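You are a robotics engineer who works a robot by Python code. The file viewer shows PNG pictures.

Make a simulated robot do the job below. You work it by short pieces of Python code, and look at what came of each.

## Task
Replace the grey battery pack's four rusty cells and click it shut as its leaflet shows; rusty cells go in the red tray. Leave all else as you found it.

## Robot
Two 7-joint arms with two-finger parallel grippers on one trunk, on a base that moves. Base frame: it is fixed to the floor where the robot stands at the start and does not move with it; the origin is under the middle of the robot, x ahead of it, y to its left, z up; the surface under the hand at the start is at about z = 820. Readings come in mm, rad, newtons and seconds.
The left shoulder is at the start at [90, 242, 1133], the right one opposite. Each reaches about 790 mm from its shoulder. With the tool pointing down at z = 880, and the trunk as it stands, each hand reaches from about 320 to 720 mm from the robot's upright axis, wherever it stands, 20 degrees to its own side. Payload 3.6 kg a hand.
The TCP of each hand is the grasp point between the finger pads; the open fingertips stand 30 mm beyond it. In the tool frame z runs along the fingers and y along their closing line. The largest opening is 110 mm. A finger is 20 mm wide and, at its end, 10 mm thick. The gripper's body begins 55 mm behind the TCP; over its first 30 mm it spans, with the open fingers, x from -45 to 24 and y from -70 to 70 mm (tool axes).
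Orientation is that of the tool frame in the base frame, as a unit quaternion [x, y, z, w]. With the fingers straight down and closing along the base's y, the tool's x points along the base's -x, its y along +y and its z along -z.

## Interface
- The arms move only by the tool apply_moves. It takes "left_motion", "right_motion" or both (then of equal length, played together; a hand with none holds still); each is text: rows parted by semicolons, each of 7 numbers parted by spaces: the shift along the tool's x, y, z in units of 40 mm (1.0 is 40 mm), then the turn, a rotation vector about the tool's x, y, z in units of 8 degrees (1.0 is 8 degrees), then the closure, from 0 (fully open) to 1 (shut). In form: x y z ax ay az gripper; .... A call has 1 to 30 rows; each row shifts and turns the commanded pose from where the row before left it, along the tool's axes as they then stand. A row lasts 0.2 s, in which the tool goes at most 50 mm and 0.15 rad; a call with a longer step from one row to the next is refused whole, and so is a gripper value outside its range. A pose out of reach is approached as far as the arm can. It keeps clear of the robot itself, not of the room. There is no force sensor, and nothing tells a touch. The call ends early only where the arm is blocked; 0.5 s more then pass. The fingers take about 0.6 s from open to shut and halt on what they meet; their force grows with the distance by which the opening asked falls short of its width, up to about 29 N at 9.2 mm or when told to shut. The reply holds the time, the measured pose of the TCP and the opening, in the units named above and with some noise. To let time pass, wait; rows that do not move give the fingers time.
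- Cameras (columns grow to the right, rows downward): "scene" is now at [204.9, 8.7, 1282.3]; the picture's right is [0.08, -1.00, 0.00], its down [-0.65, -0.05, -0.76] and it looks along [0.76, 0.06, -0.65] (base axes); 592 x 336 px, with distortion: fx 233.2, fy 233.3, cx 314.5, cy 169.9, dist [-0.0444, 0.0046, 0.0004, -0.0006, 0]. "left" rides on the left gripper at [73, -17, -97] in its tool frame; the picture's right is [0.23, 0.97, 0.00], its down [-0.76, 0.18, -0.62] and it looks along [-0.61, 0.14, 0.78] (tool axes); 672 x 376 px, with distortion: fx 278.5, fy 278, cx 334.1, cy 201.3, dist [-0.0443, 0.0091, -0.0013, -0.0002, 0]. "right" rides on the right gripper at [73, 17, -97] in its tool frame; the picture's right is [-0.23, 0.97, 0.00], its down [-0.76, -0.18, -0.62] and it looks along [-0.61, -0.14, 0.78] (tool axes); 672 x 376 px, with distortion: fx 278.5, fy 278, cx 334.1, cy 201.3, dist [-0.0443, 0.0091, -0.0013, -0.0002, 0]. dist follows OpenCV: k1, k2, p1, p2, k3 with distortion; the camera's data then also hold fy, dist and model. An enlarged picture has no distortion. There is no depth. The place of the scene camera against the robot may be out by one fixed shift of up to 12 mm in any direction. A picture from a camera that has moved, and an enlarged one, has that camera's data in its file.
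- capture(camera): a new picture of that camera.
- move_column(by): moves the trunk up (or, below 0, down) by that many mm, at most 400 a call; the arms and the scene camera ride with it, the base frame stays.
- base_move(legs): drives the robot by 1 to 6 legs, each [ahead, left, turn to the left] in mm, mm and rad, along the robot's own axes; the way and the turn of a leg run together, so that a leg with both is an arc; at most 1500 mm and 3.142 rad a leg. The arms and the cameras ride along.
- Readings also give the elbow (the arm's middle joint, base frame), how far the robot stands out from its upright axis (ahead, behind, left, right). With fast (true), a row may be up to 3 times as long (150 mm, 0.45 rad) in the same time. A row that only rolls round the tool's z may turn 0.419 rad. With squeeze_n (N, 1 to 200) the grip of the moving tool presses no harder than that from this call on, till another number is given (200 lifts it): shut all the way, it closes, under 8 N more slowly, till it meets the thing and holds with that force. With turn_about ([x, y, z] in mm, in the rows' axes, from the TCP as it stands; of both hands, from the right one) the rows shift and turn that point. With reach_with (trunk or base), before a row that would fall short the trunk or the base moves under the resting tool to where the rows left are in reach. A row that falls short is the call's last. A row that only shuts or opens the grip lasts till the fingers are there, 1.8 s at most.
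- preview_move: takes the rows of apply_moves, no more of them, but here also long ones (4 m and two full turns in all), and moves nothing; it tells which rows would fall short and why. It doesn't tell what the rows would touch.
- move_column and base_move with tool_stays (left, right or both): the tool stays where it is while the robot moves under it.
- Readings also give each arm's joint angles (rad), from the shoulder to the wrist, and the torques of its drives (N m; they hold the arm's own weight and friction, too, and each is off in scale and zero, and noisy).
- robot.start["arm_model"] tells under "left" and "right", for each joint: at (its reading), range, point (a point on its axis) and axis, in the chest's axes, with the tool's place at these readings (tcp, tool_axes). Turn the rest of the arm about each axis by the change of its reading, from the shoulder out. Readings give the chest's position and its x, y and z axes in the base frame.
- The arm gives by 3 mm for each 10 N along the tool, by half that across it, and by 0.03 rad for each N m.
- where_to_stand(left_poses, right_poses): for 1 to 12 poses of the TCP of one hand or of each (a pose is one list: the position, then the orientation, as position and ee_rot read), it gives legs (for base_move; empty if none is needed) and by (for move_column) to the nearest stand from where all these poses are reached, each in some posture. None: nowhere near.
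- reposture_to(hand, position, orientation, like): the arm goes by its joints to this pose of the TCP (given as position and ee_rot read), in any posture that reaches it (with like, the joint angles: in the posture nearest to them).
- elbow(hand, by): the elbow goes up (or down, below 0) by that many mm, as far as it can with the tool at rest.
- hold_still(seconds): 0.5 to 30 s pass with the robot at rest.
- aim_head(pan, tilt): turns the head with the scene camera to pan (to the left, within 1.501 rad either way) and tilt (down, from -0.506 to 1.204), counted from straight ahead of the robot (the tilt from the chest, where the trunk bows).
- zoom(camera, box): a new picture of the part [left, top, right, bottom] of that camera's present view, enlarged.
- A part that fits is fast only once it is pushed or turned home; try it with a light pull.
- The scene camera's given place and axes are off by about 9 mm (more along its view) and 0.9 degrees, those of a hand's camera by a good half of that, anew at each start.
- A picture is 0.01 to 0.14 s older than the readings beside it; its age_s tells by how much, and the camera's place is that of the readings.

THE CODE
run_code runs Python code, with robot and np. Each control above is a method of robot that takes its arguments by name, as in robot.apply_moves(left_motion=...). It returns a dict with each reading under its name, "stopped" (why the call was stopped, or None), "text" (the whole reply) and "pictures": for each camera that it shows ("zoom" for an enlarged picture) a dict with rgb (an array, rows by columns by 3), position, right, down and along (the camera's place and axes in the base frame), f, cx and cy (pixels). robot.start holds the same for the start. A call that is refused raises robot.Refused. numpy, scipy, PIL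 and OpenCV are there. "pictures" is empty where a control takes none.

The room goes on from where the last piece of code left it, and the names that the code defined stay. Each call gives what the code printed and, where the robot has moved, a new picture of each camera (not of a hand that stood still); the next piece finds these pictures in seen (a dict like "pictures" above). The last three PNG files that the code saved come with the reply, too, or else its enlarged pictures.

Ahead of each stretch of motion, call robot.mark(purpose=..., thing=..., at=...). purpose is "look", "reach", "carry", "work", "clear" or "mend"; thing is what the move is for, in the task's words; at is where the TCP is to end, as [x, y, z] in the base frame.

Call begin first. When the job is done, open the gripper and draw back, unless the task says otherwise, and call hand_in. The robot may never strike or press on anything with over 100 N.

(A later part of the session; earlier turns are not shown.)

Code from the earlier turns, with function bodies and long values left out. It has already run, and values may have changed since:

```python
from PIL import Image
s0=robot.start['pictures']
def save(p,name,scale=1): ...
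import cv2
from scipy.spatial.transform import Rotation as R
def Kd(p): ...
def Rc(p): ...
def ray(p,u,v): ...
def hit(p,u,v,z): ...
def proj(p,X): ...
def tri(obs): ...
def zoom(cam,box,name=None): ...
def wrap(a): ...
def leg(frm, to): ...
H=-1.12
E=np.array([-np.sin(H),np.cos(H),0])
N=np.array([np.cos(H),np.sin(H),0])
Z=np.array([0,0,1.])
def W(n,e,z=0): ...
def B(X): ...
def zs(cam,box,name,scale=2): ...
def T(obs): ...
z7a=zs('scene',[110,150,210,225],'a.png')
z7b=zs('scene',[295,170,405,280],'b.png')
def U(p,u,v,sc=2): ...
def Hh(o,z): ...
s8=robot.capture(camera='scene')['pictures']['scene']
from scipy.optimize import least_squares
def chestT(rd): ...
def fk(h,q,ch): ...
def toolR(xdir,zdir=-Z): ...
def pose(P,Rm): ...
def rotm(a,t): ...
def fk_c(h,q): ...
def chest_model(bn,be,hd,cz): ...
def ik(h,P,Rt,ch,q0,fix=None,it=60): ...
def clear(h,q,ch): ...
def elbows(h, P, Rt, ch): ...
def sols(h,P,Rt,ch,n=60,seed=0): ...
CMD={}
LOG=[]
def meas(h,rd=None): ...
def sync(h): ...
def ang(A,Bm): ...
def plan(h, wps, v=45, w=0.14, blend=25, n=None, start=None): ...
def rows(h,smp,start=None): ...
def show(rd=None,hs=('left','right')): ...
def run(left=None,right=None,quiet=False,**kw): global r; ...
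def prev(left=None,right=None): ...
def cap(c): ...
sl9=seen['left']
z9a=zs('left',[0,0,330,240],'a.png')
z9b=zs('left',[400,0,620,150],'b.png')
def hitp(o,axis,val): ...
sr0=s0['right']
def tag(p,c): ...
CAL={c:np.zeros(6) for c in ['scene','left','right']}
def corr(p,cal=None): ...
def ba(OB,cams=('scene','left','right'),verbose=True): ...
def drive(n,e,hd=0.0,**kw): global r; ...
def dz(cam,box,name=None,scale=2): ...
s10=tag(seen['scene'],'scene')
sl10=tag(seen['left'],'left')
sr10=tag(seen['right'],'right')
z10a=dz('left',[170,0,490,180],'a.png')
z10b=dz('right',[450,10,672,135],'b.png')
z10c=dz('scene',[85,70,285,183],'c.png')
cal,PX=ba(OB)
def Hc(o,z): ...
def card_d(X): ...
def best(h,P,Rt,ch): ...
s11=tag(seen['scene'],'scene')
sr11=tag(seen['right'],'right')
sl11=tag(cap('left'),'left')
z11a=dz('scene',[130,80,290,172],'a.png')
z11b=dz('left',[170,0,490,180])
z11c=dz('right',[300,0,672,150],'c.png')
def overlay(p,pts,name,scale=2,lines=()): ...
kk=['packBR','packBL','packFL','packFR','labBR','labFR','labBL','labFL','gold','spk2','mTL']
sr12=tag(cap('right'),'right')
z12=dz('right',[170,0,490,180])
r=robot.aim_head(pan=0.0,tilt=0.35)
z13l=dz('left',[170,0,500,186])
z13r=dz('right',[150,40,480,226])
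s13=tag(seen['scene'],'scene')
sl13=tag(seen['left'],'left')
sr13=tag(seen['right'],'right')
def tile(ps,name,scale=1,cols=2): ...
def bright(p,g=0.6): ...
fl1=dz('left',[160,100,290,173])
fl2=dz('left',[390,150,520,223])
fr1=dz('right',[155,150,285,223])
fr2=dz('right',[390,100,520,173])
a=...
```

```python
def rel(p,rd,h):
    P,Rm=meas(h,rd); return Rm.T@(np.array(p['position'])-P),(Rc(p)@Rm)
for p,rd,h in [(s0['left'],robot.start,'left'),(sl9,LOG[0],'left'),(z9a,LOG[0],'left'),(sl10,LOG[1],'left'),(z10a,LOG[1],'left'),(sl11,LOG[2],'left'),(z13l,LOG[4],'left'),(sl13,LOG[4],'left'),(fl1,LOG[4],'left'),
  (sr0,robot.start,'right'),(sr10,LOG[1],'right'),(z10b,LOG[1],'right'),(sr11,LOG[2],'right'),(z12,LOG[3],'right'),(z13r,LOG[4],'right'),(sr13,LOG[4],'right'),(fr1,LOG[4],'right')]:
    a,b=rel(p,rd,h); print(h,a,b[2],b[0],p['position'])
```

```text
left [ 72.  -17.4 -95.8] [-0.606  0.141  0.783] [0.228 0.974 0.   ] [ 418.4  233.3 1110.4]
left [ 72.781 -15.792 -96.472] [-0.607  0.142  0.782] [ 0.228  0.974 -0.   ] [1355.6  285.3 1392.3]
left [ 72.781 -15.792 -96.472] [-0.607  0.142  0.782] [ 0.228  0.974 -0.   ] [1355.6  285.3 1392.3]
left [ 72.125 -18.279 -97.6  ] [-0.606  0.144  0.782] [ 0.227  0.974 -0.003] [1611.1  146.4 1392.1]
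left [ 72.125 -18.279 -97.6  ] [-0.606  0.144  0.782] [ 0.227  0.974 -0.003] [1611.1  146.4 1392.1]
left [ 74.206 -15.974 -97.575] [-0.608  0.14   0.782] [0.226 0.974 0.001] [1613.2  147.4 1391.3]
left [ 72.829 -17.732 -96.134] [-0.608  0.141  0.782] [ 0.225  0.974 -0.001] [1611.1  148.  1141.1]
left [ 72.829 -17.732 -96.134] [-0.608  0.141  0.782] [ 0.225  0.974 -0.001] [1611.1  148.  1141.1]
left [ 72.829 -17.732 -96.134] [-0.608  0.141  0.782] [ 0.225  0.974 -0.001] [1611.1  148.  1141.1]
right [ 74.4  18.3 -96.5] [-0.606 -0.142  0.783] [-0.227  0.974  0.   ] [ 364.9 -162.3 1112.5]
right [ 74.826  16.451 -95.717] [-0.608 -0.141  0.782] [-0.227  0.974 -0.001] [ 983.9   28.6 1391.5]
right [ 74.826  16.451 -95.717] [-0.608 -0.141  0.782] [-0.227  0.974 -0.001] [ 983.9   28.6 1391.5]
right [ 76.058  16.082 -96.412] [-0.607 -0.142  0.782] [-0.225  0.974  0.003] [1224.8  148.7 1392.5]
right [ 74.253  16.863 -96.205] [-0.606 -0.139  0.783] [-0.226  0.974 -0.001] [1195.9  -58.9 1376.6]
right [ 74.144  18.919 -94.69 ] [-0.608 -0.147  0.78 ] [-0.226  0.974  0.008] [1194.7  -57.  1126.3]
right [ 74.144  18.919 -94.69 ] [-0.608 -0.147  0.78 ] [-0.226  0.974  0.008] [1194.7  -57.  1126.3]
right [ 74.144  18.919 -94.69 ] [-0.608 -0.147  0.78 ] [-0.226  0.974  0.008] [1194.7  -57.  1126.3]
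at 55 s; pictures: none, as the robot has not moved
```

```python
def orth(M): u,_,vt=np.linalg.svd(M); return u@vt
M0={'left':(np.array([73,-17,-97.]),orth(np.array([[.2270,.9739,0],[-.7613,.1775,-.6236],[-.6073,.1416,.7817]]))),
    'right':(np.array([73,17,-97.]),orth(np.array([[-.2270,.9739,0],[-.7613,-.1775,-.6236],[-.6073,-.1416,.7817]])))}
MC={'left':np.zeros(6),'right':np.zeros(6)}
def att(p,rd,st=None):
    if p['cam']!='scene': p['tool']=meas(p['cam'],rd); p['rd']=rd['time_s']; p['st']=st; p['w']=rd[p['cam']+'_gripper_width']
    return p
corr_old=corr
def corr(p,cal=None,mc=None,tool=None):
    if 'tool' not in p: return corr_old(p,cal)
    h=p['cam']; c=(mc or MC)[h]; P,Rm=tool or p['tool']
    q=dict(p); q['position']=P+Rm@(M0[h][0]+c[:3])
    q['right'],q['down'],q['along']=R.from_rotvec(c[3:]).as_matrix()@M0[h][1]@Rm.T
    return q
def dz(cam,box,name=None,scale=2):
    p=att(tag(zoom(cam,box),cam),r,STN)
    if name: save(p,name,scale)
    return p
def shot(cam): return att(tag(cap(cam),cam),r,STN)
STN=0
for p in [z9a,z9b,sl9]: att(p,LOG[0],2)
for p in [z10a,z10b,sl10,sr10]: att(p,LOG[1],1)
for p in [z11b,z11c,sl11,sr11]: att(p,LOG[2],0)
for p in [z12,sr12]: att(p,LOG[3],0)
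for p in [z13l,z13r,sl13,sr13,fl1,fl2,fr1,fr2]: att(p,LOG[4],0)
O2={
'packBR':[U(z9b,523,519),U(z10a,741,637),U(z10b,458,529),U(z11b,742,638),U(z11c,319,468),U(z12,598,470),U(z13r,617,589),(sl13,353,231)],
'packFR':[U(z10a,639,595),U(z10b,538,337),U(z9b,412,452),U(z11b,640,595),U(z11c,331,366),U(z12,723,469),U(z13r,810,587)],
'packBL':[U(z10a,982,204),U(z10b,1122,528),U(z11b,984,207),U(z11c,703,465),U(z13l,1148,374),(sr12,317,202)],
'packFL':[U(z10b,1251,336),U(z11c,742,361),(sr12,341.5,202)],
'labBR':[U(z10a,815,455),U(z10b,781,491),U(z9b,709,245),U(z11b,816,456),U(z12,632,664),U(z13l,855,716),(sr13,315,243)],
'labFR':[U(z10a,751,425),U(z10b,842,381),U(z9b,641,196),U(z11b,752,426),U(z11c,515,387),U(z12,697,663),U(z13l,762,676),(sr13,339,243)],
'labBL':[U(z10a,927,246),U(z10b,1078,490),U(z11b,929,249),U(z11c,672,444),U(z13l,1052,434)],
'labFL':[U(z10a,858,208),U(z10b,1151,380),U(z11b,861,210),U(z11c,692,386),U(z13l,947,377)],
'gold':[U(z10a,779,548),U(z10b,623,513),U(z9b,615,385),U(z11b,779,549),U(z11c,412,459),U(z12,614,575),U(z13r,647,720),(sl13,367,205)],
'spk2':[U(z10a,538,750),U(z10b,127,289),U(z9b,186,691),U(z11c,102,341),U(z12,751,149),U(z13r,861,122)],
'footL':[U(z10a,516,126),U(z11b,519,127),U(z12,944,729),U(z13l,389,238)],
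'tabRB':[U(z10b,388,483),U(z11c,294,437),U(z12,617,422),U(z13r,647,506)],
'tabRF':[U(z10b,440,347),U(z11c,299,368),U(z12,704,421),U(z13r,781,505)],
}
FT=[(fl1,384,89,1,-1),(fl1,382,261,-1,-1),(fl2,277,68,1,1),(fl2,197,211,-1,1),(fr1,376,78,1,-1),(fr1,454,225,-1,-1),(fr2,265,94,1,1),(fr2,264,274,-1,1)]
def ba2(OB,FT,verbose=True,extra=None):
    names=list(OB); X0=np.array([tri([(corr(p),u,v) for p,u,v in OB[k]])[0] for k in names])
    views={}
    for i,k in enumerate(names):
        for p,u,v in OB[k]: views.setdefault(id(p),[p,[],[]]); views[id(p)][1].append(i); views[id(p)][2].append((u,v))
    keys=sorted({(v[0]['cam'],v[0]['rd']) for v in views.values()}); sts=sorted({v[0]['st'] for v in views.values()}-{0})
    nk,ns=len(keys),len(sts); sc=np.array([1,1,1,1e-3,1e-3,1e-3])
    def unpack(x):
        mc={'left':x[:6]*sc,'right':x[6:12]*sc}; return mc,x[12:15],x[15:15+6*nk].reshape(-1,6),x[15+6*nk:15+6*nk+3*ns].reshape(-1,3),x[15+6*nk+3*ns:].reshape(-1,3)
    def view(p,mc,dv,ds):
        P,Rm=p['tool']; d=dv[keys.index((p['cam'],p['rd']))]*sc
        P=P+d[:3]; Rm=R.from_rotvec(d[3:]).as_matrix()@Rm
        if p['st']!=0:
            s=ds[sts.index(p['st'])]; P=P+[s[0],s[1],0]; Rm=rotm(Z,s[2]*1e-3)@Rm
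        return corr(p,mc=mc,tool=(P,Rm))
    def ftres(mc,f):
        o=[]
        for p,u,v,sx,sy in FT:
            X=np.array([sx*(10+f[0]),sy*(p['w']/2+f[1]),30+f[2]]); o.append((proj(corr(p,mc=mc,tool=(np.zeros(3),np.eye(3))),X)-[u,v])/p['f']/0.0012)
        return np.concatenate(o)
    def res(x):
        mc,f,dv,ds,X=unpack(x); o=[]
        for p,idx,uv in views.values():
            o.append(((np.atleast_2d(proj(view(p,mc,dv,ds),X[idx]))-np.array(uv))/(0.7+0.0007*p['f'])).ravel())
        o+= [ftres(mc,f),x[:12]/np.array([3,3,5,6,6,6]*2),(f-[0,.2,0])/[.7,.5,.5],(dv/[.3,.3,.3,1,1,1]).ravel(),(ds/[2,2,2]).ravel()]
        return np.concatenate(o)
    x0=np.r_[MC['left']/sc,MC['right']/sc,np.zeros(3+6*nk+3*ns),X0.ravel()]
    s=least_squares(res,x0,loss='soft_l1'); mc,f,dv,ds,X=unpack(s.x)
    if verbose:
        cov=np.linalg.inv(s.jac.T@s.jac); sd=np.sqrt(np.diag(cov))
        for c in mc: print(c,mc[c][:3],np.degrees(mc[c][3:]))
        print('sd',sd[:15]);print('finger',f,'ftres',ftres(mc,f),'stations',ds); print(np.c_[[k[1] for k in keys],dv])
        for k,x in zip(names,X): print(k,B(x),[round(float(np.linalg.norm(proj(view(p,mc,dv,ds),x)-[u,v])/p['f']*1000),1) for p,u,v in OB[k]])
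    return mc,dict(zip(names,X)),f
np.set_printoptions(precision=2,suppress=True,linewidth=170)
mc,P2,ff=ba2(O2,FT); MC.update(mc)
```

```text
left [-3.56 -3.11 -2.59] [-0.34 -0.24  0.16]
right [-3.58 -0.61  0.03] [-0.52 -0.07 -0.34]
sd [0.67 0.38 1.08 2.29 1.85 1.67 0.67 0.31 1.02 1.77 1.5  1.3  0.11 0.41 0.5 ]
finger [-0.38  0.23  0.02] ftres [ 0.12 -0.39 -0.1   2.88 -0.26 -0.19  0.18 -0.42 -0.6   0.2   0.4  -0.9   0.09  0.5   0.2  -0.06] stations [[ 0.73  0.46 -0.19]
 [ 0.86  0.04  0.23]]
[[31.3   0.02  0.    0.   -0.01 -0.12  0.06]
 [39.    0.09  0.04 -0.03  0.24 -0.49  0.06]
 [45.1   0.01 -0.07  0.03 -0.38 -0.02 -0.11]
 [53.7  -0.11  0.03  0.02 -0.    0.31 -0.16]
 [39.   -0.08 -0.03 -0.03 -0.09  0.41 -0.11]
 [45.1   0.02  0.03 -0.04  0.15  0.13  0.18]
 [50.2  -0.08  0.19 -0.01  1.29  0.43  0.21]
 [53.7   0.14 -0.19  0.05 -0.37 -0.42 -0.15]]
packBR [ 657.4  1234.18  848.3 ] [1.1, 0.6, 0.9, 1.0, 1.9, 0.2, 0.5, 3.9]
packFR [ 599.18 1246.96  849.  ] [1.0, 0.9, 1.0, 0.5, 2.1, 0.7, 0.8]
packBL [ 707.43 1455.79  849.06] [0.3, 0.2, 1.0, 1.3, 0.5, 1.2]
packFL [ 649.82 1469.73  847.45] [0.2, 0.4, 0.6]
labBR [ 668.02 1337.71  849.  ] [0.9, 0.3, 0.3, 0.5, 1.1, 0.5, 1.5]
labFR [ 634.44 1345.34  849.39] [1.3, 0.3, 0.4, 0.8, 1.3, 0.5, 0.5, 1.2]
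labBL [ 689.98 1435.61  849.03] [0.1, 0.4, 0.5, 1.5, 0.1]
labFL [ 656.63 1443.17  849.06] [0.9, 0.3, 0.7, 1.4, 0.5]
gold [ 663.84 1287.7   848.63] [0.6, 0.7, 0.8, 0.5, 0.5, 0.8, 0.1, 0.7]
spk2 [ 560.27 1124.8   831.75] [1.3, 0.4, 0.2, 1.5, 1.3, 1.0]
footL [ 507.14 1437.05  820.97] [0.5, 0.3, 0.4, 0.4]
tabRB [ 646.17 1223.16  821.45] [1.9, 1.4, 0.7, 1.1]
tabRF [ 604.06 1231.57  823.5 ] [0.6, 0.5, 1.3, 0.3]
at 55 s; pictures: none, as the robot has not moved
```

```python
def axes(yaw): 
    u=np.cos(yaw)*E+np.sin(yaw)*N; v=np.cos(yaw)*N-np.sin(yaw)*E; return u,v
C0=np.mean([P2[k] for k in ['packBR','packFR','packBL','packFL']],axis=0)
d=P2['packBL']+P2['packFL']-P2['packBR']-P2['packFR']; Y0=np.arctan2(d@N,d@E); u0,v0=axes(Y0)
print(B(C0),np.degrees(Y0))
def clo(w): return 1-w/110
def at(P,z): return np.array([P[0],P[1],z],float)
def armclear(h,rd=None):
    rd=rd or r; c,el=clear(h,rd[h+'_joint angles'],chestT(rd)); return round(c)
sm=plan('left',[(at(C0,930),toolR(u0),clo(82)),(at(C0,900),)],v=30,blend=15)
prev(left=sm)
robot.mark(purpose="reach", thing="lid of the grey battery pack", at=list(at(C0,868)))
run(left=sm); print(armclear('left'),armclear('right'))
z14=dz('left',[150,40,510,242]); overlay(z14,list(P2.values()),'a.png')
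```

```text
[ 653.46 1351.67  848.45] 12.76489754620464
every row is in reach
t 58.2 stopped None base [  34.87 1334.42] -0.003 chest [  96.16 1332.75 1169.7 ]
  left [ 651.59 1350.75  900.6 ] err [-1.86 -0.91  0.6 ] 0.004 w 81.8 el [ 420.82 1520.78 1111.5 ] q [ 1.56 -0.07 -1.44  0.67  1.93 -1.84 -0.48] tq [18.08 -1.25  5.25  2.14  0.08 -0.09 -0.08]
41 143
at 58 s; pictures: scene, left, a.png
```

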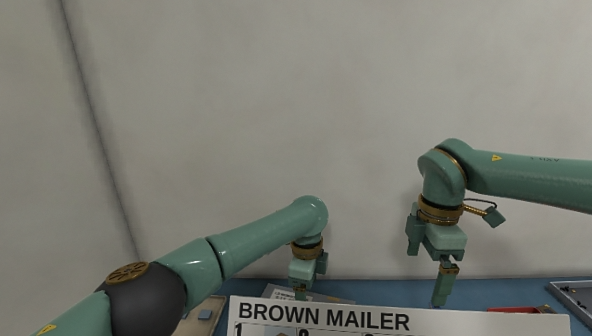

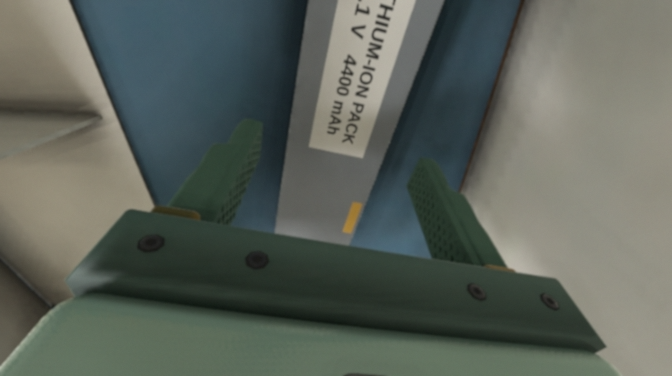

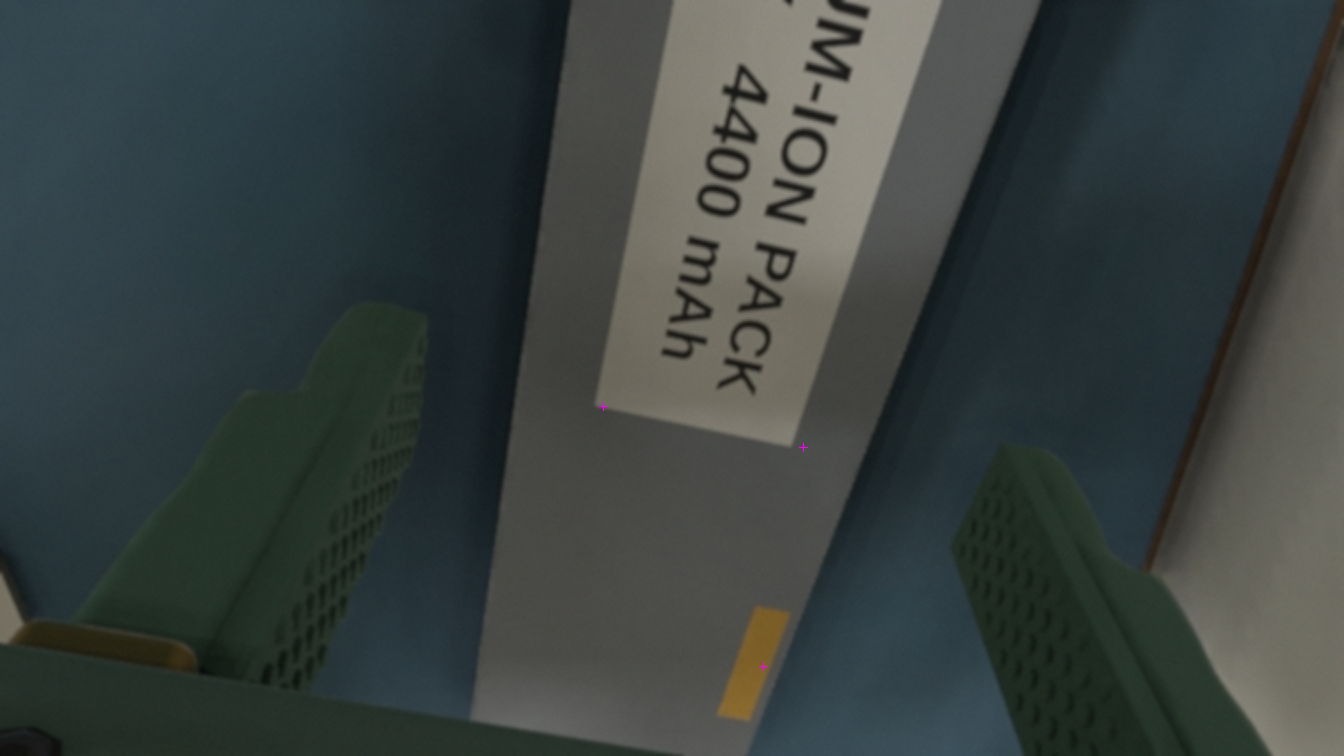

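```python
for p in [s11,z11a,s13]: tag(p,'scene')
s14=tag(seen['scene'],'scene')
print('card TL',T([(corr(z10a),*U(z10a,222,206)[1:]),(corr(z11b),*U(z11b,226,206)[1:]),(corr(sr12),456,232)]))
def track(h,smp,q0,ch,sub=2):
    q=np.array(q0,float); out=[]
    for P,Rm,g in smp:
        q,ok=ik(h,P,Rm,ch,q); out.append(q)
    return out
ch=chestT(r)
q=track('left',sm,LOG[4]['left_joint angles'],ch)[-1]; print(q,r['left_joint angles'])
def swivels(h,P,Rt,ch,q0):
    q=np.array(q0,float)
    for j3 in np.arange(-1.3,-2.6,-0.15):
        q[2]=j3; q,ok=ik(h,P,Rt,ch,q,fix=2); c,el=clear(h,q,ch); print(ok,round(j3,2),round(c),el,q)
swivels('left',at(C0,868),toolR(u0),ch,r['left_joint angles'])
print(); swivels('left',W(612,1335,868),toolR(E),ch,r['left_joint angles'])
z=dz('scene',[150,180,350,320],'a.png')
```

```text
card TL (array([ 450.54, 1428.31, 1039.48]), [2.5, 2.3, 4.8])
[ 1.55 -0.08 -1.44  0.65  1.92 -1.83 -0.49] [1.557, -0.075, -1.438, 0.665, 1.927, -1.838, -0.483]
True -1.3 27 [ 411.92 1507.98 1090.49] [ 1.46 -0.12 -1.3   0.57  1.74 -1.81 -0.56]
True -1.45 29 [ 414.35 1509.72 1098.95] [ 1.5  -0.12 -1.45  0.57  1.86 -1.75 -0.57]
True -1.6 31 [ 416.29 1510.14 1107.7 ] [ 1.55 -0.11 -1.6   0.57  1.99 -1.69 -0.59]
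True -1.75 31 [ 417.69 1509.23 1116.51] [ 1.59 -0.12 -1.75  0.57  2.11 -1.63 -0.62]
True -1.9 33 [ 418.51 1507.   1125.17] [ 1.63 -0.13 -1.9   0.57  2.25 -1.57 -0.65]
True -2.05 34 [ 418.74 1503.51 1133.46] [ 1.67 -0.15 -2.05  0.57  2.38 -1.51 -0.68]
True -2.2 36 [ 418.35 1498.83 1141.17] [ 1.71 -0.17 -2.2   0.57  2.52 -1.45 -0.72]
True -2.35 37 [ 417.37 1493.08 1148.09] [ 1.74 -0.2  -2.35  0.57  2.67 -1.41 -0.77]
True -2.5 39 [ 415.81 1486.42 1154.01] [ 1.77 -0.23 -2.5   0.57  2.82 -1.36 -0.82]

True -1.3 29 [ 411.42 1543.47 1068.92] [ 1.39 -0.01 -1.3   0.94  1.75 -1.92 -0.06]
True -1.45 34 [ 416.83 1547.01 1085.87] [ 1.46  0.01 -1.45  0.94  1.85 -1.82 -0.08]
True -1.6 37 [ 421.07 1547.84 1103.41] [ 1.53  0.01 -1.6   0.94  1.95 -1.71 -0.11]
True -1.75 39 [ 424.04 1545.96 1121.14] [ 1.61  0.   -1.75  0.94  2.05 -1.61 -0.14]
True -1.9 40 [ 425.68 1541.38 1138.68] [ 1.68 -0.02 -1.9   0.94  2.16 -1.51 -0.19]
True -2.05 43 [ 425.89 1534.16 1155.58] [ 1.74 -0.05 -2.05  0.94  2.28 -1.41 -0.25]
True -2.2 47 [ 424.63 1524.38 1171.38] [ 1.81 -0.09 -2.2   0.94  2.41 -1.32 -0.31]
True -2.35 52 [ 421.87 1512.23 1185.56] [ 1.86 -0.13 -2.35  0.94  2.56 -1.24 -0.39]
True -2.5 56 [ 417.65 1498.01 1197.61] [ 1.92 -0.19 -2.5   0.94  2.72 -1.16 -0.48]
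at 58 s; pictures: a.png
```

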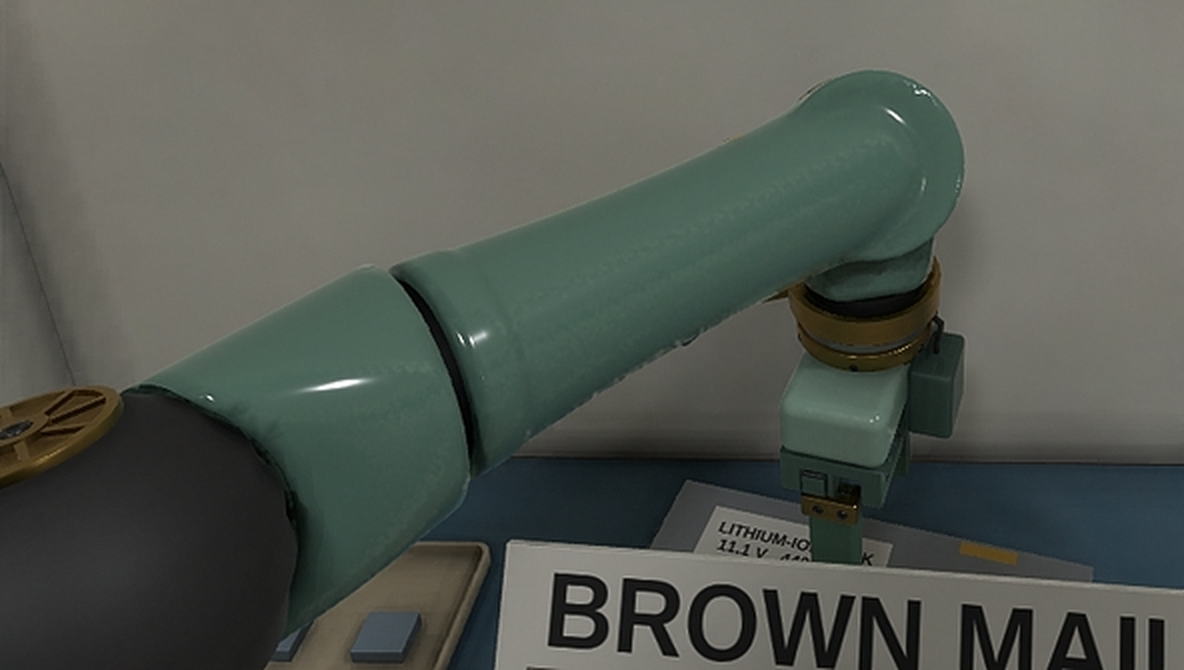

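```python
z14s=z
# scene camera against the points fixed by the hand cameras
SO={'packBL':[U(z10c,758,84),U(z11a,1131,26),U(z14s,688,480)],'labBL':[U(z10c,783,106),U(z11a,1166,53),U(z14s,716,506)],'gold':[U(z10c,1013,143),U(z14s,989,553)],
    'packBR':[U(z10c,1097,152),U(z14s,1093,568)],'labBR':[U(z10c,933,136)],'labFL':[U(z10c,764,148)]}
FREE={'mTL':[U(z10a,222,206),U(z11b,226,206),U(z10c,432,142),U(z11a,1032,102),U(z14s,506,541),U(z7a,864,39),U(s8,246,44)],
 'mTR':[U(z7b,336,28),(sl9,355,246),(s10,336,100),(s11,459,103),(sr11,201,69),(s14,569,315)],
 'beigeBR':[U(z10c,603,138),U(z11a,931,97),U(z14s,487,546),U(z11c,883,363),(sr12,339,224)],
 'st3':[U(z11a,853,178),U(z14s,387,631),U(z11c,973,254),(sr12,358,229)],
 'st2':[U(z11a,742,178),U(z11c,1089,225)],
 'st1':[U(z11a,631,178),U(z11c,1207,196),U(z10c,362,200),U(z7a,775,181)],
 'coin':[U(z7b,550,524),U(z9a,1026,630),U(s8,643,235),(s10,376,182),(s11,462,182)],
 'fan':[U(z7b,668,429),U(z9a,1089,697),U(s8,679,201),(s10,395,162),(s11,478,161),(sr11,148,46)],
 'beigeFL':[U(z7a,256,489),U(z10c,60,560),U(z11a,315,636)],
 'beigeFR':[U(z7a,728,576),U(z10c,494,566),U(z11a,868,637),(sr12,451,206)],
 'wallcorner':[U(z7a,722,42),U(z10c,240,61),U(z11a,439,2),(s14,143,276)],
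 'redFR':[U(z7b,715,134),(sr11,197,159),(sr10,314,132)],'redFL':[U(z7b,540,113),(sr11,248,147),(sr10,370,120)],
 'redNR':[U(z7b,710,338),(sr11,153,82),(sr10,286,42)],'redNL':[U(z7b,511,306),(sr10,354,25)],
}
fn=list(FREE); X0=np.array([tri([(corr(p),u,v) for p,u,v in FREE[k]])[0] for k in fn])
def res(x):
    cal=dict(CAL); cal['scene']=x[:6]*[1,1,1,1e-3,1e-3,1e-3]; X=x[6:].reshape(-1,3); o=[x[:6]/[6,6,9,10,10,10]]
    for k in SO:
        for p,u,v in SO[k]: o.append((proj(corr(p,cal),P2[k])-[u,v])/p['f']/0.003)
    for k,xx in zip(fn,X):
        for p,u,v in FREE[k]: o.append((proj(corr(p,cal),xx)-[u,v])/p['f']/0.003)
    return np.concatenate(o)
s=least_squares(res,np.r_[CAL['scene']*[1,1,1,1e3,1e3,1e3],X0.ravel()],loss='soft_l1'); CAL['scene']=s.x[:6]*[1,1,1,1e-3,1e-3,1e-3]
print(s.x[:6]); P3=dict(zip(fn,s.x[6:].reshape(-1,3)))
for k in fn: print(k,B(P3[k]),[round(float(np.linalg.norm(proj(corr(p),P3[k])-[u,v])/p['f']*1000),1) for p,u,v in FREE[k]])
p,Rm,pts,axs=fk('left',r['left_joint angles'],chestT(r)); print(B(p),[B(x) for x in pts])
L=[[pts[5]+axs[4]*s_ for s_ in np.linspace(0,290,12)]]
cs=[]
for s_ in [60,130,200,250]:
    c=pts[5]+axs[4]*s_; a=np.cross(axs[4],c-corr(z14s)['position']);a/=np.linalg.norm(a); cs+=[c+a*rr for rr in (-50,-40,-30,30,40,50)]
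overlay(z14s,cs+[P3['mTL'],pts[3],pts[5]],'a.png',lines=L)
```

```text
[ 6.9   6.2  13.81 12.75 21.3   9.14]
mTL [ 467.44 1439.25 1084.59] [2.6, 1.2, 2.5, 2.3, 0.8, 2.2, 2.8]
mTR [ 440.51 1020.14 1085.62] [2.7, 2.3, 6.5, 4.0, 1.6, 2.9]
beigeBR [ 677.65 1559.54  829.86] [2.3, 1.5, 3.0, 1.8, 4.6]
st3 [ 628.95 1593.8   827.58] [0.5, 1.7, 2.1, 5.4]
st2 [ 626.06 1647.79  830.69] [0.3, 0.2]
st1 [ 625.66 1703.22  831.05] [0.6, 1.5, 2.2, 0.9]
coin [341.56 881.32 823.38] [0.4, 0.9, 1.1, 2.1, 0.5]
fan [409.06 820.58 829.52] [1.9, 1.8, 0.9, 5.7, 2.8, 4.1]
beigeFL [ 378.97 1803.32  832.95] [2.4, 1.0, 0.8]
beigeFR [ 381.78 1556.67  828.75] [2.2, 0.5, 0.9, 6.4]
wallcorner [ 748.79 1836.85  815.85] [1.2, 2.5, 2.1, 4.1]
redFR [634.04 803.96 852.42] [3.7, 3.2, 5.9]
redFL [637.86 922.92 844.85] [1.7, 4.0, 3.2]
redNR [466.06 801.63 844.06] [3.7, 3.9, 0.8]
redNL [467.23 921.41 846.57] [1.3, 0.7]
[ 652.38 1350.6   904.05] [array([ 115.3 , 1506.34, 1166.72]), array([ 115.33, 1574.44, 1166.72]), array([ 207.1 , 1567.39, 1150.06]), array([ 420.  , 1522.16, 1115.37]), array([ 507.15, 1481.79, 1104.2 ]), array([ 652.36, 1350.75, 1094.05]), array([ 652.35, 1350.69, 1039.08])]
at 58 s; pictures: a.png
```

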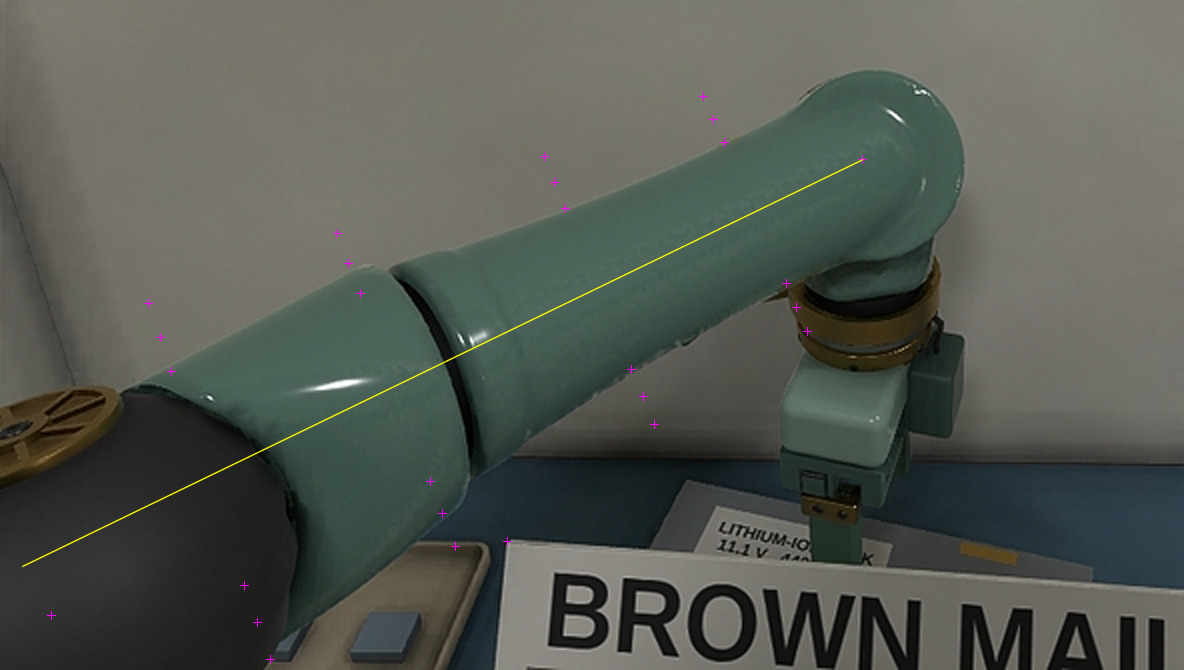

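```python
def card_d(X):
    X=np.atleast_2d(X); n=X@N;e=X@E;z=X[:,2]
    de=np.maximum(0,np.maximum(1020-e,e-1440)); n=n-0.064*(np.clip(e,1020,1440)-1020)
    V=[np.array([290,820.]),np.array([440.5,1085.]),np.array([440.5,1084.])]
    Q=np.c_[n,z]; a,b=V[0],V[1]
    t=np.clip((Q-a)@(b-a)/((b-a)@(b-a)),0,1); d=np.linalg.norm(Q-a-t[:,None]*(b-a),axis=1)
    return np.hypot(d,de)
def clear(h,q,ch):
    p,Rm,pts,axs=fk(h,q,ch); pts=pts-[0,0,3]; S,El,Wr=pts[1],pts[3],pts[5]
    a=axs[4]*np.sign(axs[4]@(El-Wr)); s=np.linspace(0,290,30); rad=np.interp(s,[0,30,60,130,200,250,290],[45,42,32,32,38,43,47])
    t=np.linspace(0,1,12)[:,None]
    return min((card_d(Wr+s[:,None]*a)-rad).min(),(card_d(S+t*(El-S))-48).min()),B(El)
print('now',armclear('left'),armclear('right'))
def sw(h,P,Rt,ch,q0,js=(-1.45,-1.75,-2.05,-2.3,-2.5)):
    q=np.array(q0,float); o=[]
    for j3 in js:
        q[2]=j3; q,ok=ik(h,P,Rt,ch,q,fix=2); c,el=clear(h,q,ch); o.append('%3d(e%d z%d)'%(c,el[1],el[2]) if ok and q[1]>-0.4 and q[3]>0.035 else '--')
    return ' '.join(o)
qL=r['left_joint angles'];qR=r['right_joint angles']
print('grasp now',sw('left',at(C0,868),toolR(u0),ch,qL))
for de in [20,40]: print('grasp +',de,sw('left',at(C0,868)+u0*de,toolR(u0),ch,qL))
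def chest_model(bn,be,hd,cz):
    x=np.interp(cz,[1137,1169.8,1418],[71,61.3,8]); bow=np.interp(cz,[1137,1169.8,1418],[.1978,.1662,.0195])
    if cz<1137: x=71+(1137-cz)*.3; bow=.1978+(1137-cz)*.00096
    Rz=rotm(Z,H+hd); return Rz@rotm(np.array([0,1.,0]),bow), W(bn,be,cz)+Rz@np.array([x,0,0])
for be in [1335,1280]:
  for cz in [1110,1170,1220]:
    c2=chest_model(35,be,0,cz); print(be,cz,'grasp',sw('left',at(C0,868),toolR(u0),c2,qL))
    for e in [1275,1350,1425]: print('    ',e,'L',sw('left',W(626,e,858),toolR(E),c2,qL),' R',sw('right',W(626,e,858),toolR(-E),c2,qR))
```

```text
now 22 121
grasp now  11(e1509 z1095)  14(e1509 z1113)  18(e1504 z1130)  21(e1495 z1143)  24(e1486 z1151)
grasp + 20  28(e1527 z1094)  30(e1527 z1114)  32(e1520 z1133)  33(e1511 z1147)  34(e1500 z1157)
grasp + 40  43(e1543 z1094)  45(e1542 z1115)  46(e1535 z1136)  46(e1525 z1151)  45(e1514 z1161)
1335 1110 grasp  49(e1549 z1061)  45(e1549 z1093)  42(e1538 z1124)  40(e1522 z1147)  39(e1505 z1161)
     1275 L  -2(e1487 z1056) -11(e1487 z1084)  -9(e1478 z1110)   3(e1465 z1129)  12(e1452 z1140)  R -35(e1054 z1048) -39(e1055 z1093)   4(e1070 z1137)  37(e1092 z1170)  56(e1117 z1192)
     1350 L  55(e1573 z1049)  49(e1572 z1091)  43(e1558 z1131)  40(e1537 z1161)  40(e1514 z1180)  R -37(e1128 z1051) -42(e1129 z1089)  -7(e1141 z1125)  20(e1160 z1151)  38(e1179 z1168)
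     1425 L  94(e1642 z1048)  91(e1640 z1094)  85(e1626 z1139)  79(e1603 z1173)  73(e1577 z1196)  R -45(e1231 z1064) -41(e1231 z1078) -31(e1235 z1091) -- --
1335 1170 grasp  10(e1508 z1096)  13(e1508 z1113)  16(e1503 z1129)  20(e1494 z1141)  22(e1486 z1149)
     1275 L -- -- -- -- --  R -46(e1078 z1078) -17(e1079 z1114)  18(e1091 z1149)  42(e1109 z1176)  53(e1129 z1194)
     1350 L  27(e1546 z1080)  26(e1545 z1111)  28(e1535 z1141)  30(e1519 z1163)  34(e1503 z1178)  R -44(e1160 z1084) -24(e1160 z1109)   3(e1168 z1132)  19(e1180 z1149)  27(e1192 z1161)
     1425 L  79(e1619 z1078)  79(e1618 z1116)  76(e1605 z1153)  73(e1586 z1181)  69(e1565 z1201)  R -- -- -- -- --
1335 1220 grasp -- -- -- -- --
     1275 L -- -- -- -- --  R -36(e1106 z1107)  -6(e1107 z1133)  20(e1116 z1158)  37(e1129 z1177)  45(e1143 z1190)
     1350 L  -4(e1508 z1113)   1(e1507 z1129)   8(e1502 z1146)  14(e1494 z1158)  19(e1485 z1166)  R -- -- -- -- --
     1425 L  63(e1593 z1106)  65(e1592 z1135)  65(e1582 z1164)  64(e1567 z1185)  62(e1551 z1200)  R -- -- -- -- --
1280 1110 grasp  49(e1549 z1058)  45(e1548 z1097)  44(e1536 z1134)  45(e1516 z1161)  49(e1496 z1179)
     1275 L   9(e1497 z1050)   0(e1496 z1089)   7(e1483 z1127)  25(e1464 z1155)  35(e1443 z1172)  R -37(e1052 z1050) -41(e1053 z1090)  -3(e1066 z1129)  25(e1086 z1158)  45(e1108 z1176)
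     1350 L  53(e1569 z1048)  46(e1568 z1093)  42(e1554 z1137)  43(e1531 z1171)  46(e1505 z1193)  R -41(e1141 z1058) -44(e1142 z1082) -17(e1149 z1105)  -1(e1160 z1121)   9(e1171 z1131)
     1425 L  88(e1630 z1050)  84(e1629 z1095)  79(e1615 z1139)  75(e1593 z1175)  70(e1567 z1200)  R -- -- -- -- --
1280 1170 grasp  19(e1519 z1090)  23(e1518 z1118)  29(e1509 z1145)  36(e1495 z1165)  42(e1480 z1178)
     1275 L -28(e1467 z1083) -24(e1467 z1109)   0(e1458 z1136)  18(e1445 z1155)  27(e1431 z1167)  R -44(e1080 z1082) -21(e1081 z1110)  10(e1091 z1138)  30(e1104 z1159)  39(e1119 z1173)
     1350 L  28(e1546 z1078)  27(e1545 z1115)  31(e1533 z1151)  37(e1514 z1178)  44(e1493 z1196)  R -- -- -- -- --
     1425 L  73(e1608 z1080)  73(e1607 z1118)  71(e1594 z1157)  69(e1575 z1187)  67(e1552 z1208)  R -- -- -- -- --
1280 1220 grasp -11(e1476 z1122)   0(e1475 z1136)  12(e1471 z1149)  21(e1464 z1158)  27(e1457 z1165)
     1275 L -30(e1414 z1120) -19(e1414 z1127)  -7(e1412 z1135)   0(e1409 z1140)   4(e1405 z1143)  R -31(e1123 z1116) -13(e1123 z1128)   3(e1127 z1141)  14(e1134 z1150)  20(e1140 z1156)
     1350 L   4(e1518 z1106)  10(e1518 z1133)  20(e1508 z1160)  30(e1494 z1180)  38(e1479 z1194)  R -- -- -- -- --
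     1425 L  58(e1584 z1106)  60(e1583 z1138)  62(e1572 z1170)  62(e1556 z1194)  62(e1538 z1211)  R -- -- -- -- --
at 58 s; pictures: none, as the robot has not moved
```

```python
robot.mark(purpose="reach", thing="lid of the grey battery pack", at=list(at(C0,868)))
r=robot.move_column(by=-60,tool_stays='left'); LOG.append(r); sync('left');sync('right'); show()
print(r['chest axes'],armclear('left'),armclear('right'),r['stands out'])
z15=dz('left',[150,40,510,242]); z15r=dz('right',[150,60,510,262]); overlay(z15,list(P2.values()),'a.png'); overlay(z15r,list(P2.values()),'b.png')
```

```text
t 59.8 stopped None base [  34.87 1334.42] -0.003 chest [ 117.37 1331.81 1107.7 ]
  left [ 653.73 1351.27  902.9 ] err [0. 0. 0.] 0.0 w 81.8 el [ 450.33 1556.05 1082.7 ] q [ 1.72  0.04 -1.44  0.94  2.09 -1.99 -0.25] tq [16.77 -0.58  6.51  1.16 -0.08  0.06 -0.16]
  right [ 590.37 1124.42  971.1 ] err [0. 0. 0.] 0.0 w 110.2 el [ 391.91  912.96 1154.1 ] q [ 2.02  0.69 -1.7   1.62 -2.02  1.91  1.87] tq [17.09 -2.28  7.19  0.39 -0.06  0.02 -0.03]
[[0.4238, -0.8766, -0.228], [0.9003, 0.4353, 0.0001], [0.0992, -0.2054, 0.9737]] 50 54 [677.0, 293.0, 300.0, 488.0]
at 60 s; pictures: scene, right, a.png, b.png
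```

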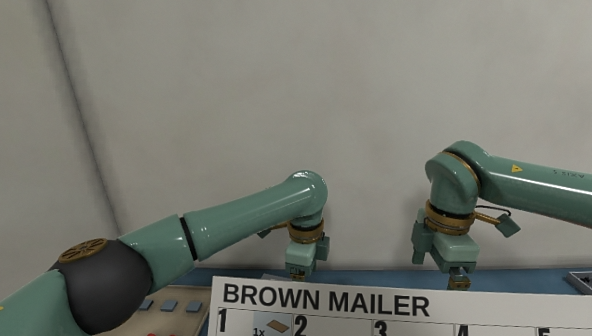

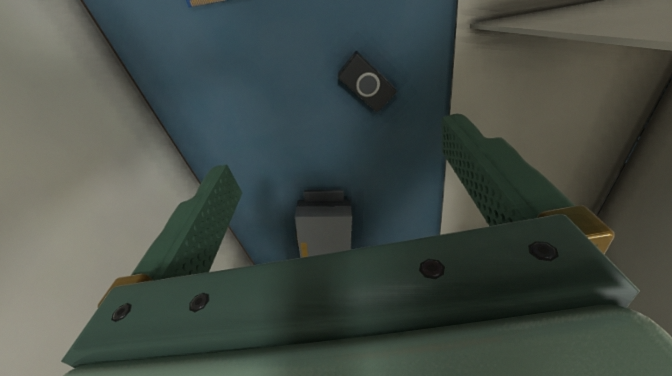

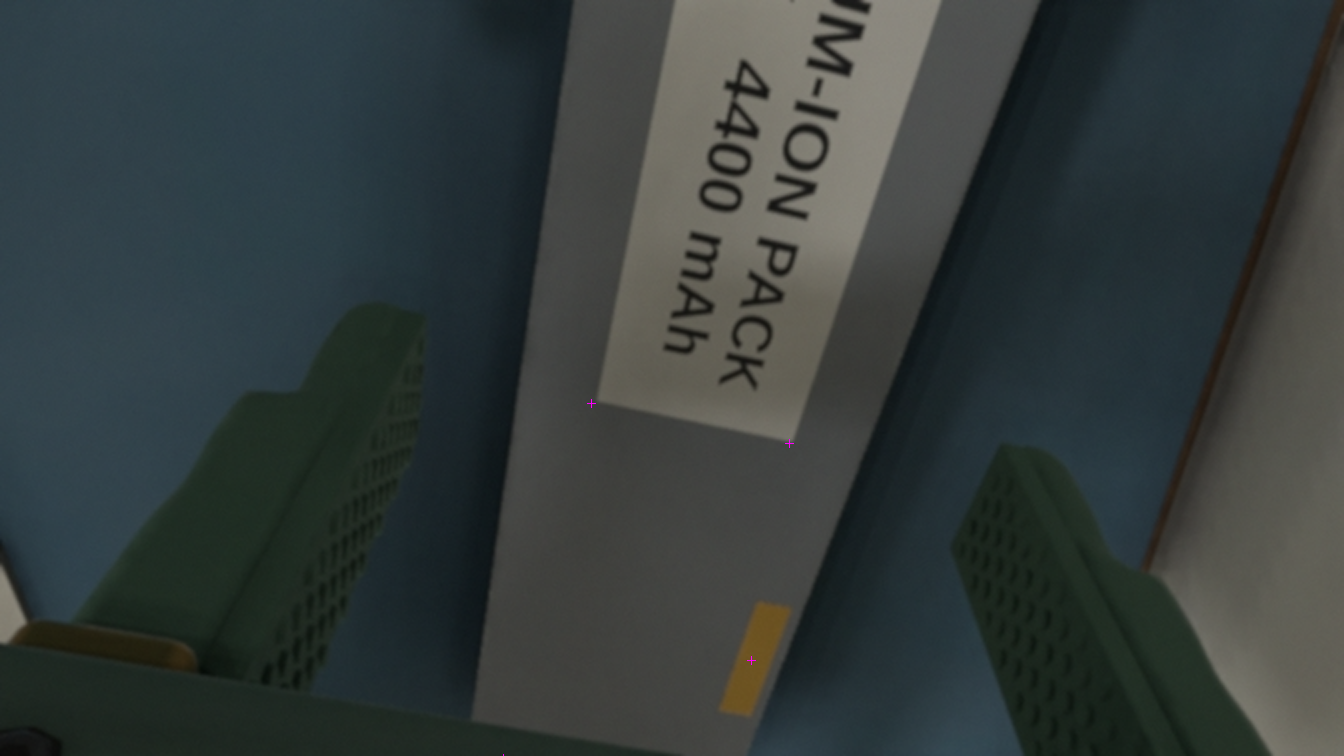

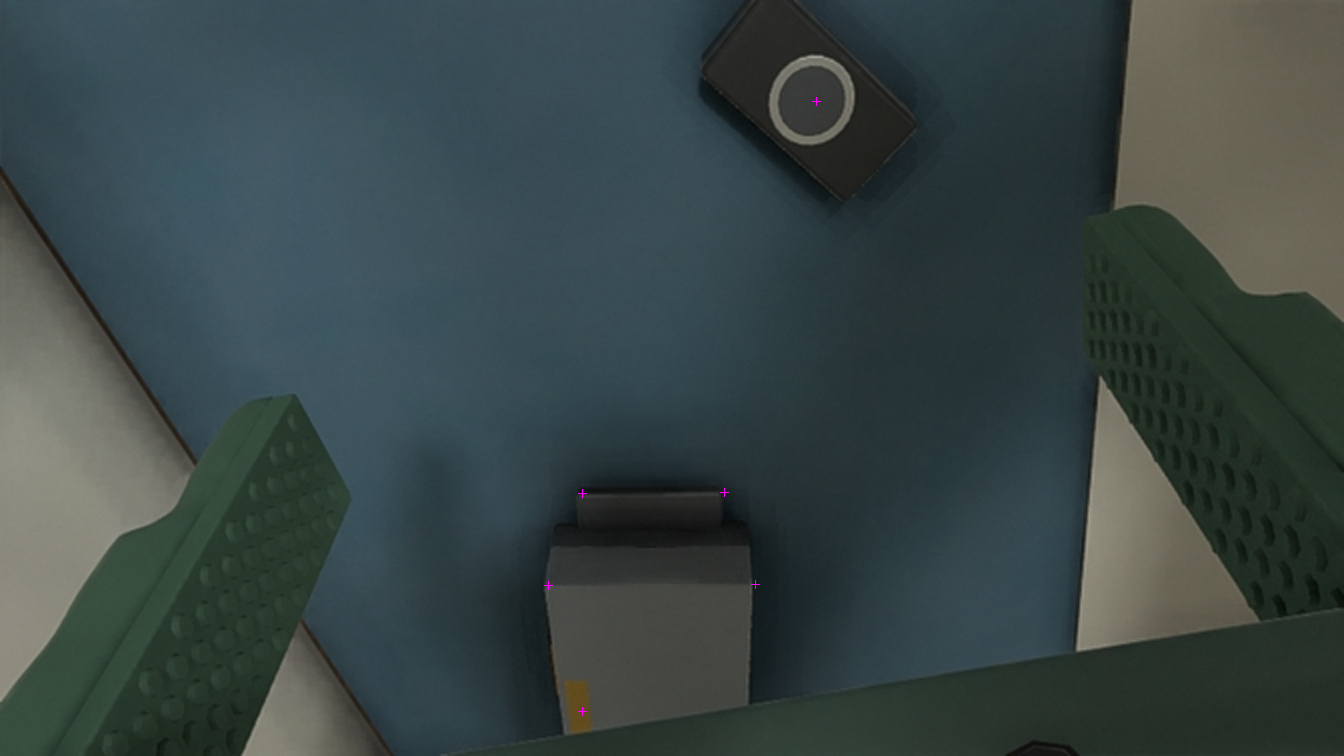

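```python
def hp(o,axis,X):
    c,w=ray(corr(o[0]),o[1],o[2]); return c+w*((X-c)@axis)/(w@axis)
for v in [585,546,527]: print(B(hp(U(z15r,650,v),u0,P2['packFR'])))
for p in [z14,z15]: print(B(p['position']),B(p['tool'][0]),B(corr(p)['position']))
print(Hc(U(z14,595,406),849),Hc(U(z14,793,446),849),Hc(U(z15,597,401),849),Hc(U(z15,794,441),849))
for rd in LOG[-3:]: print(B(fk('left',rd['left_joint angles'],chestT(rd))[0]),B(rd['left_position']))
zz=dz('right',[280,175,370,226]); Image.fromarray(cv2.resize(bright(zz,0.5),None,fx=2,fy=2)).save('a.png')
```

```text
[ 628.64 1240.28  849.11]
[ 629.1  1240.18  831.39]
[ 629.34 1240.13  822.13]
[ 652.85 1426.58  999.  ] [ 651.59 1350.75  900.6 ] [ 647.58 1422.94 1000.19]
[ 653.31 1425.69 1000.2 ] [ 653.73 1351.27  902.9 ] [ 649.72 1423.46 1002.49]
[ 633.1  1345.18  849.  ] [ 666.31 1337.91  849.  ] [ 635.4  1345.44  849.  ] [ 668.84 1338.11  849.  ]
[ 584.86 1442.09 1046.83] [ 585.75 1441.73 1044.9 ]
[ 652.38 1350.6   904.05] [ 651.59 1350.75  900.6 ]
[ 651.04 1349.61  903.14] [ 653.73 1351.27  902.9 ]
at 60 s; pictures: a.png
```

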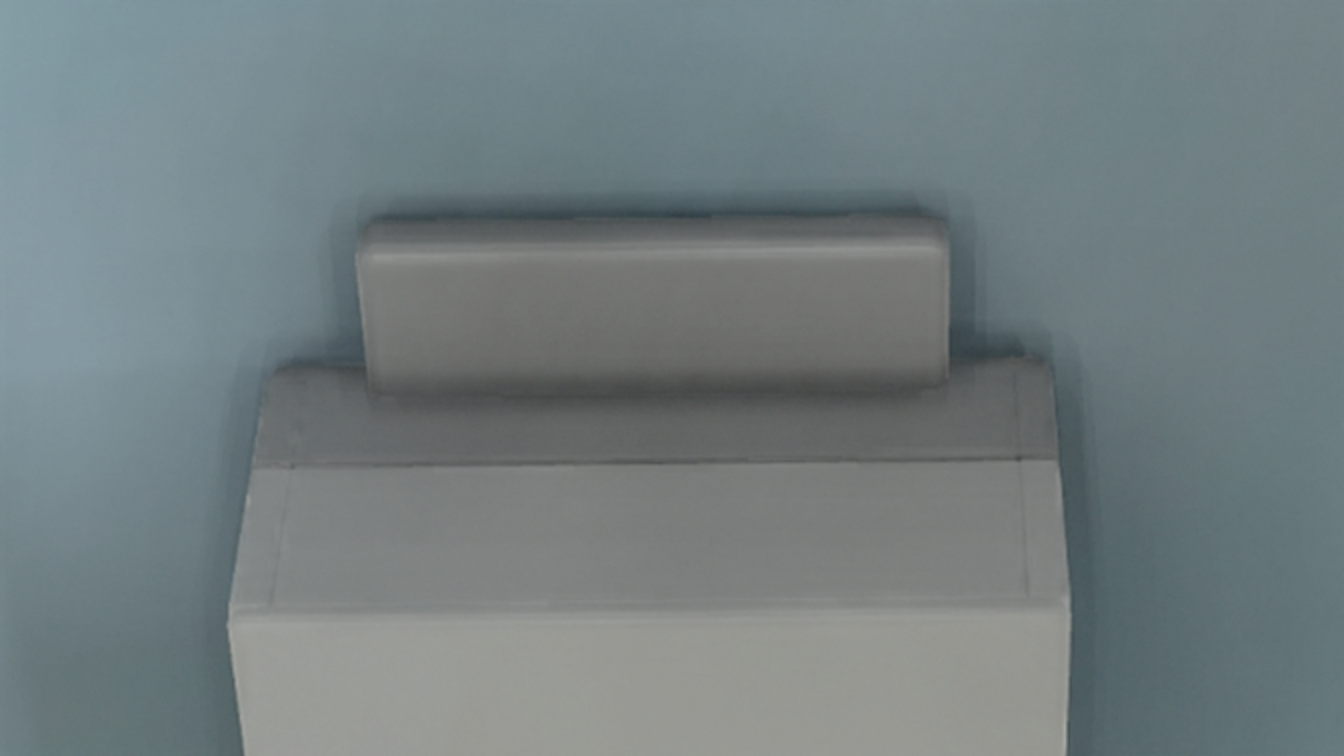

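```python
CMD['left']=(W(652.8,1351.0,902.3),CMD['left'][1])
robot.mark(purpose="reach", thing="lid of the grey battery pack", at=list(at(C0,866)))
sm=plan('left',[(at(C0,866),toolR(u0),clo(74))],v=14)
run(left=sm+[(sm[-1][0],sm[-1][1],1.0)])
z16=dz('left',[150,40,510,242]); r16=r
robot.mark(purpose="work", thing="lid of the grey battery pack", at=list(at(C0,873)))
run(left=plan('left',[(at(C0,873),)],v=3))
print(armclear('left'))
z17=dz('left',[150,40,510,242]); zz2=dz('right',[280,175,370,226]); tile([z16,z17,bright(zz),bright(zz2)],'a.png')
```

```text
t 61.9 stopped None base [  34.87 1334.42] -0.003 chest [ 117.55 1331.95 1107.6 ]
  left [ 653.93 1349.62  865.9 ] err [ 0.48 -2.05 -0.1 ] 0.004 w 59.2 el [ 446.45 1548.48 1058.5 ] q [ 1.65  0.02 -1.45  0.91  2.   -1.92 -0.3 ] tq [17.06 -0.05  6.24  1.69 -0.11  0.22 -0.06]
t 63.0 stopped None base [  34.96 1334.37] -0.003 chest [ 119.37 1332.95 1107.3 ]
  left [ 653.89 1349.75  872.9 ] err [ 0.43 -1.91 -0.1 ] 0.004 w 59.2 el [ 446.32 1554.88 1064.  ] q [ 1.67  0.03 -1.44  0.92  2.02 -1.94 -0.28] tq [19.34 -0.19  7.48  1.48  0.12 -0.08 -0.09]
54
at 63 s; pictures: scene, left, a.png
```

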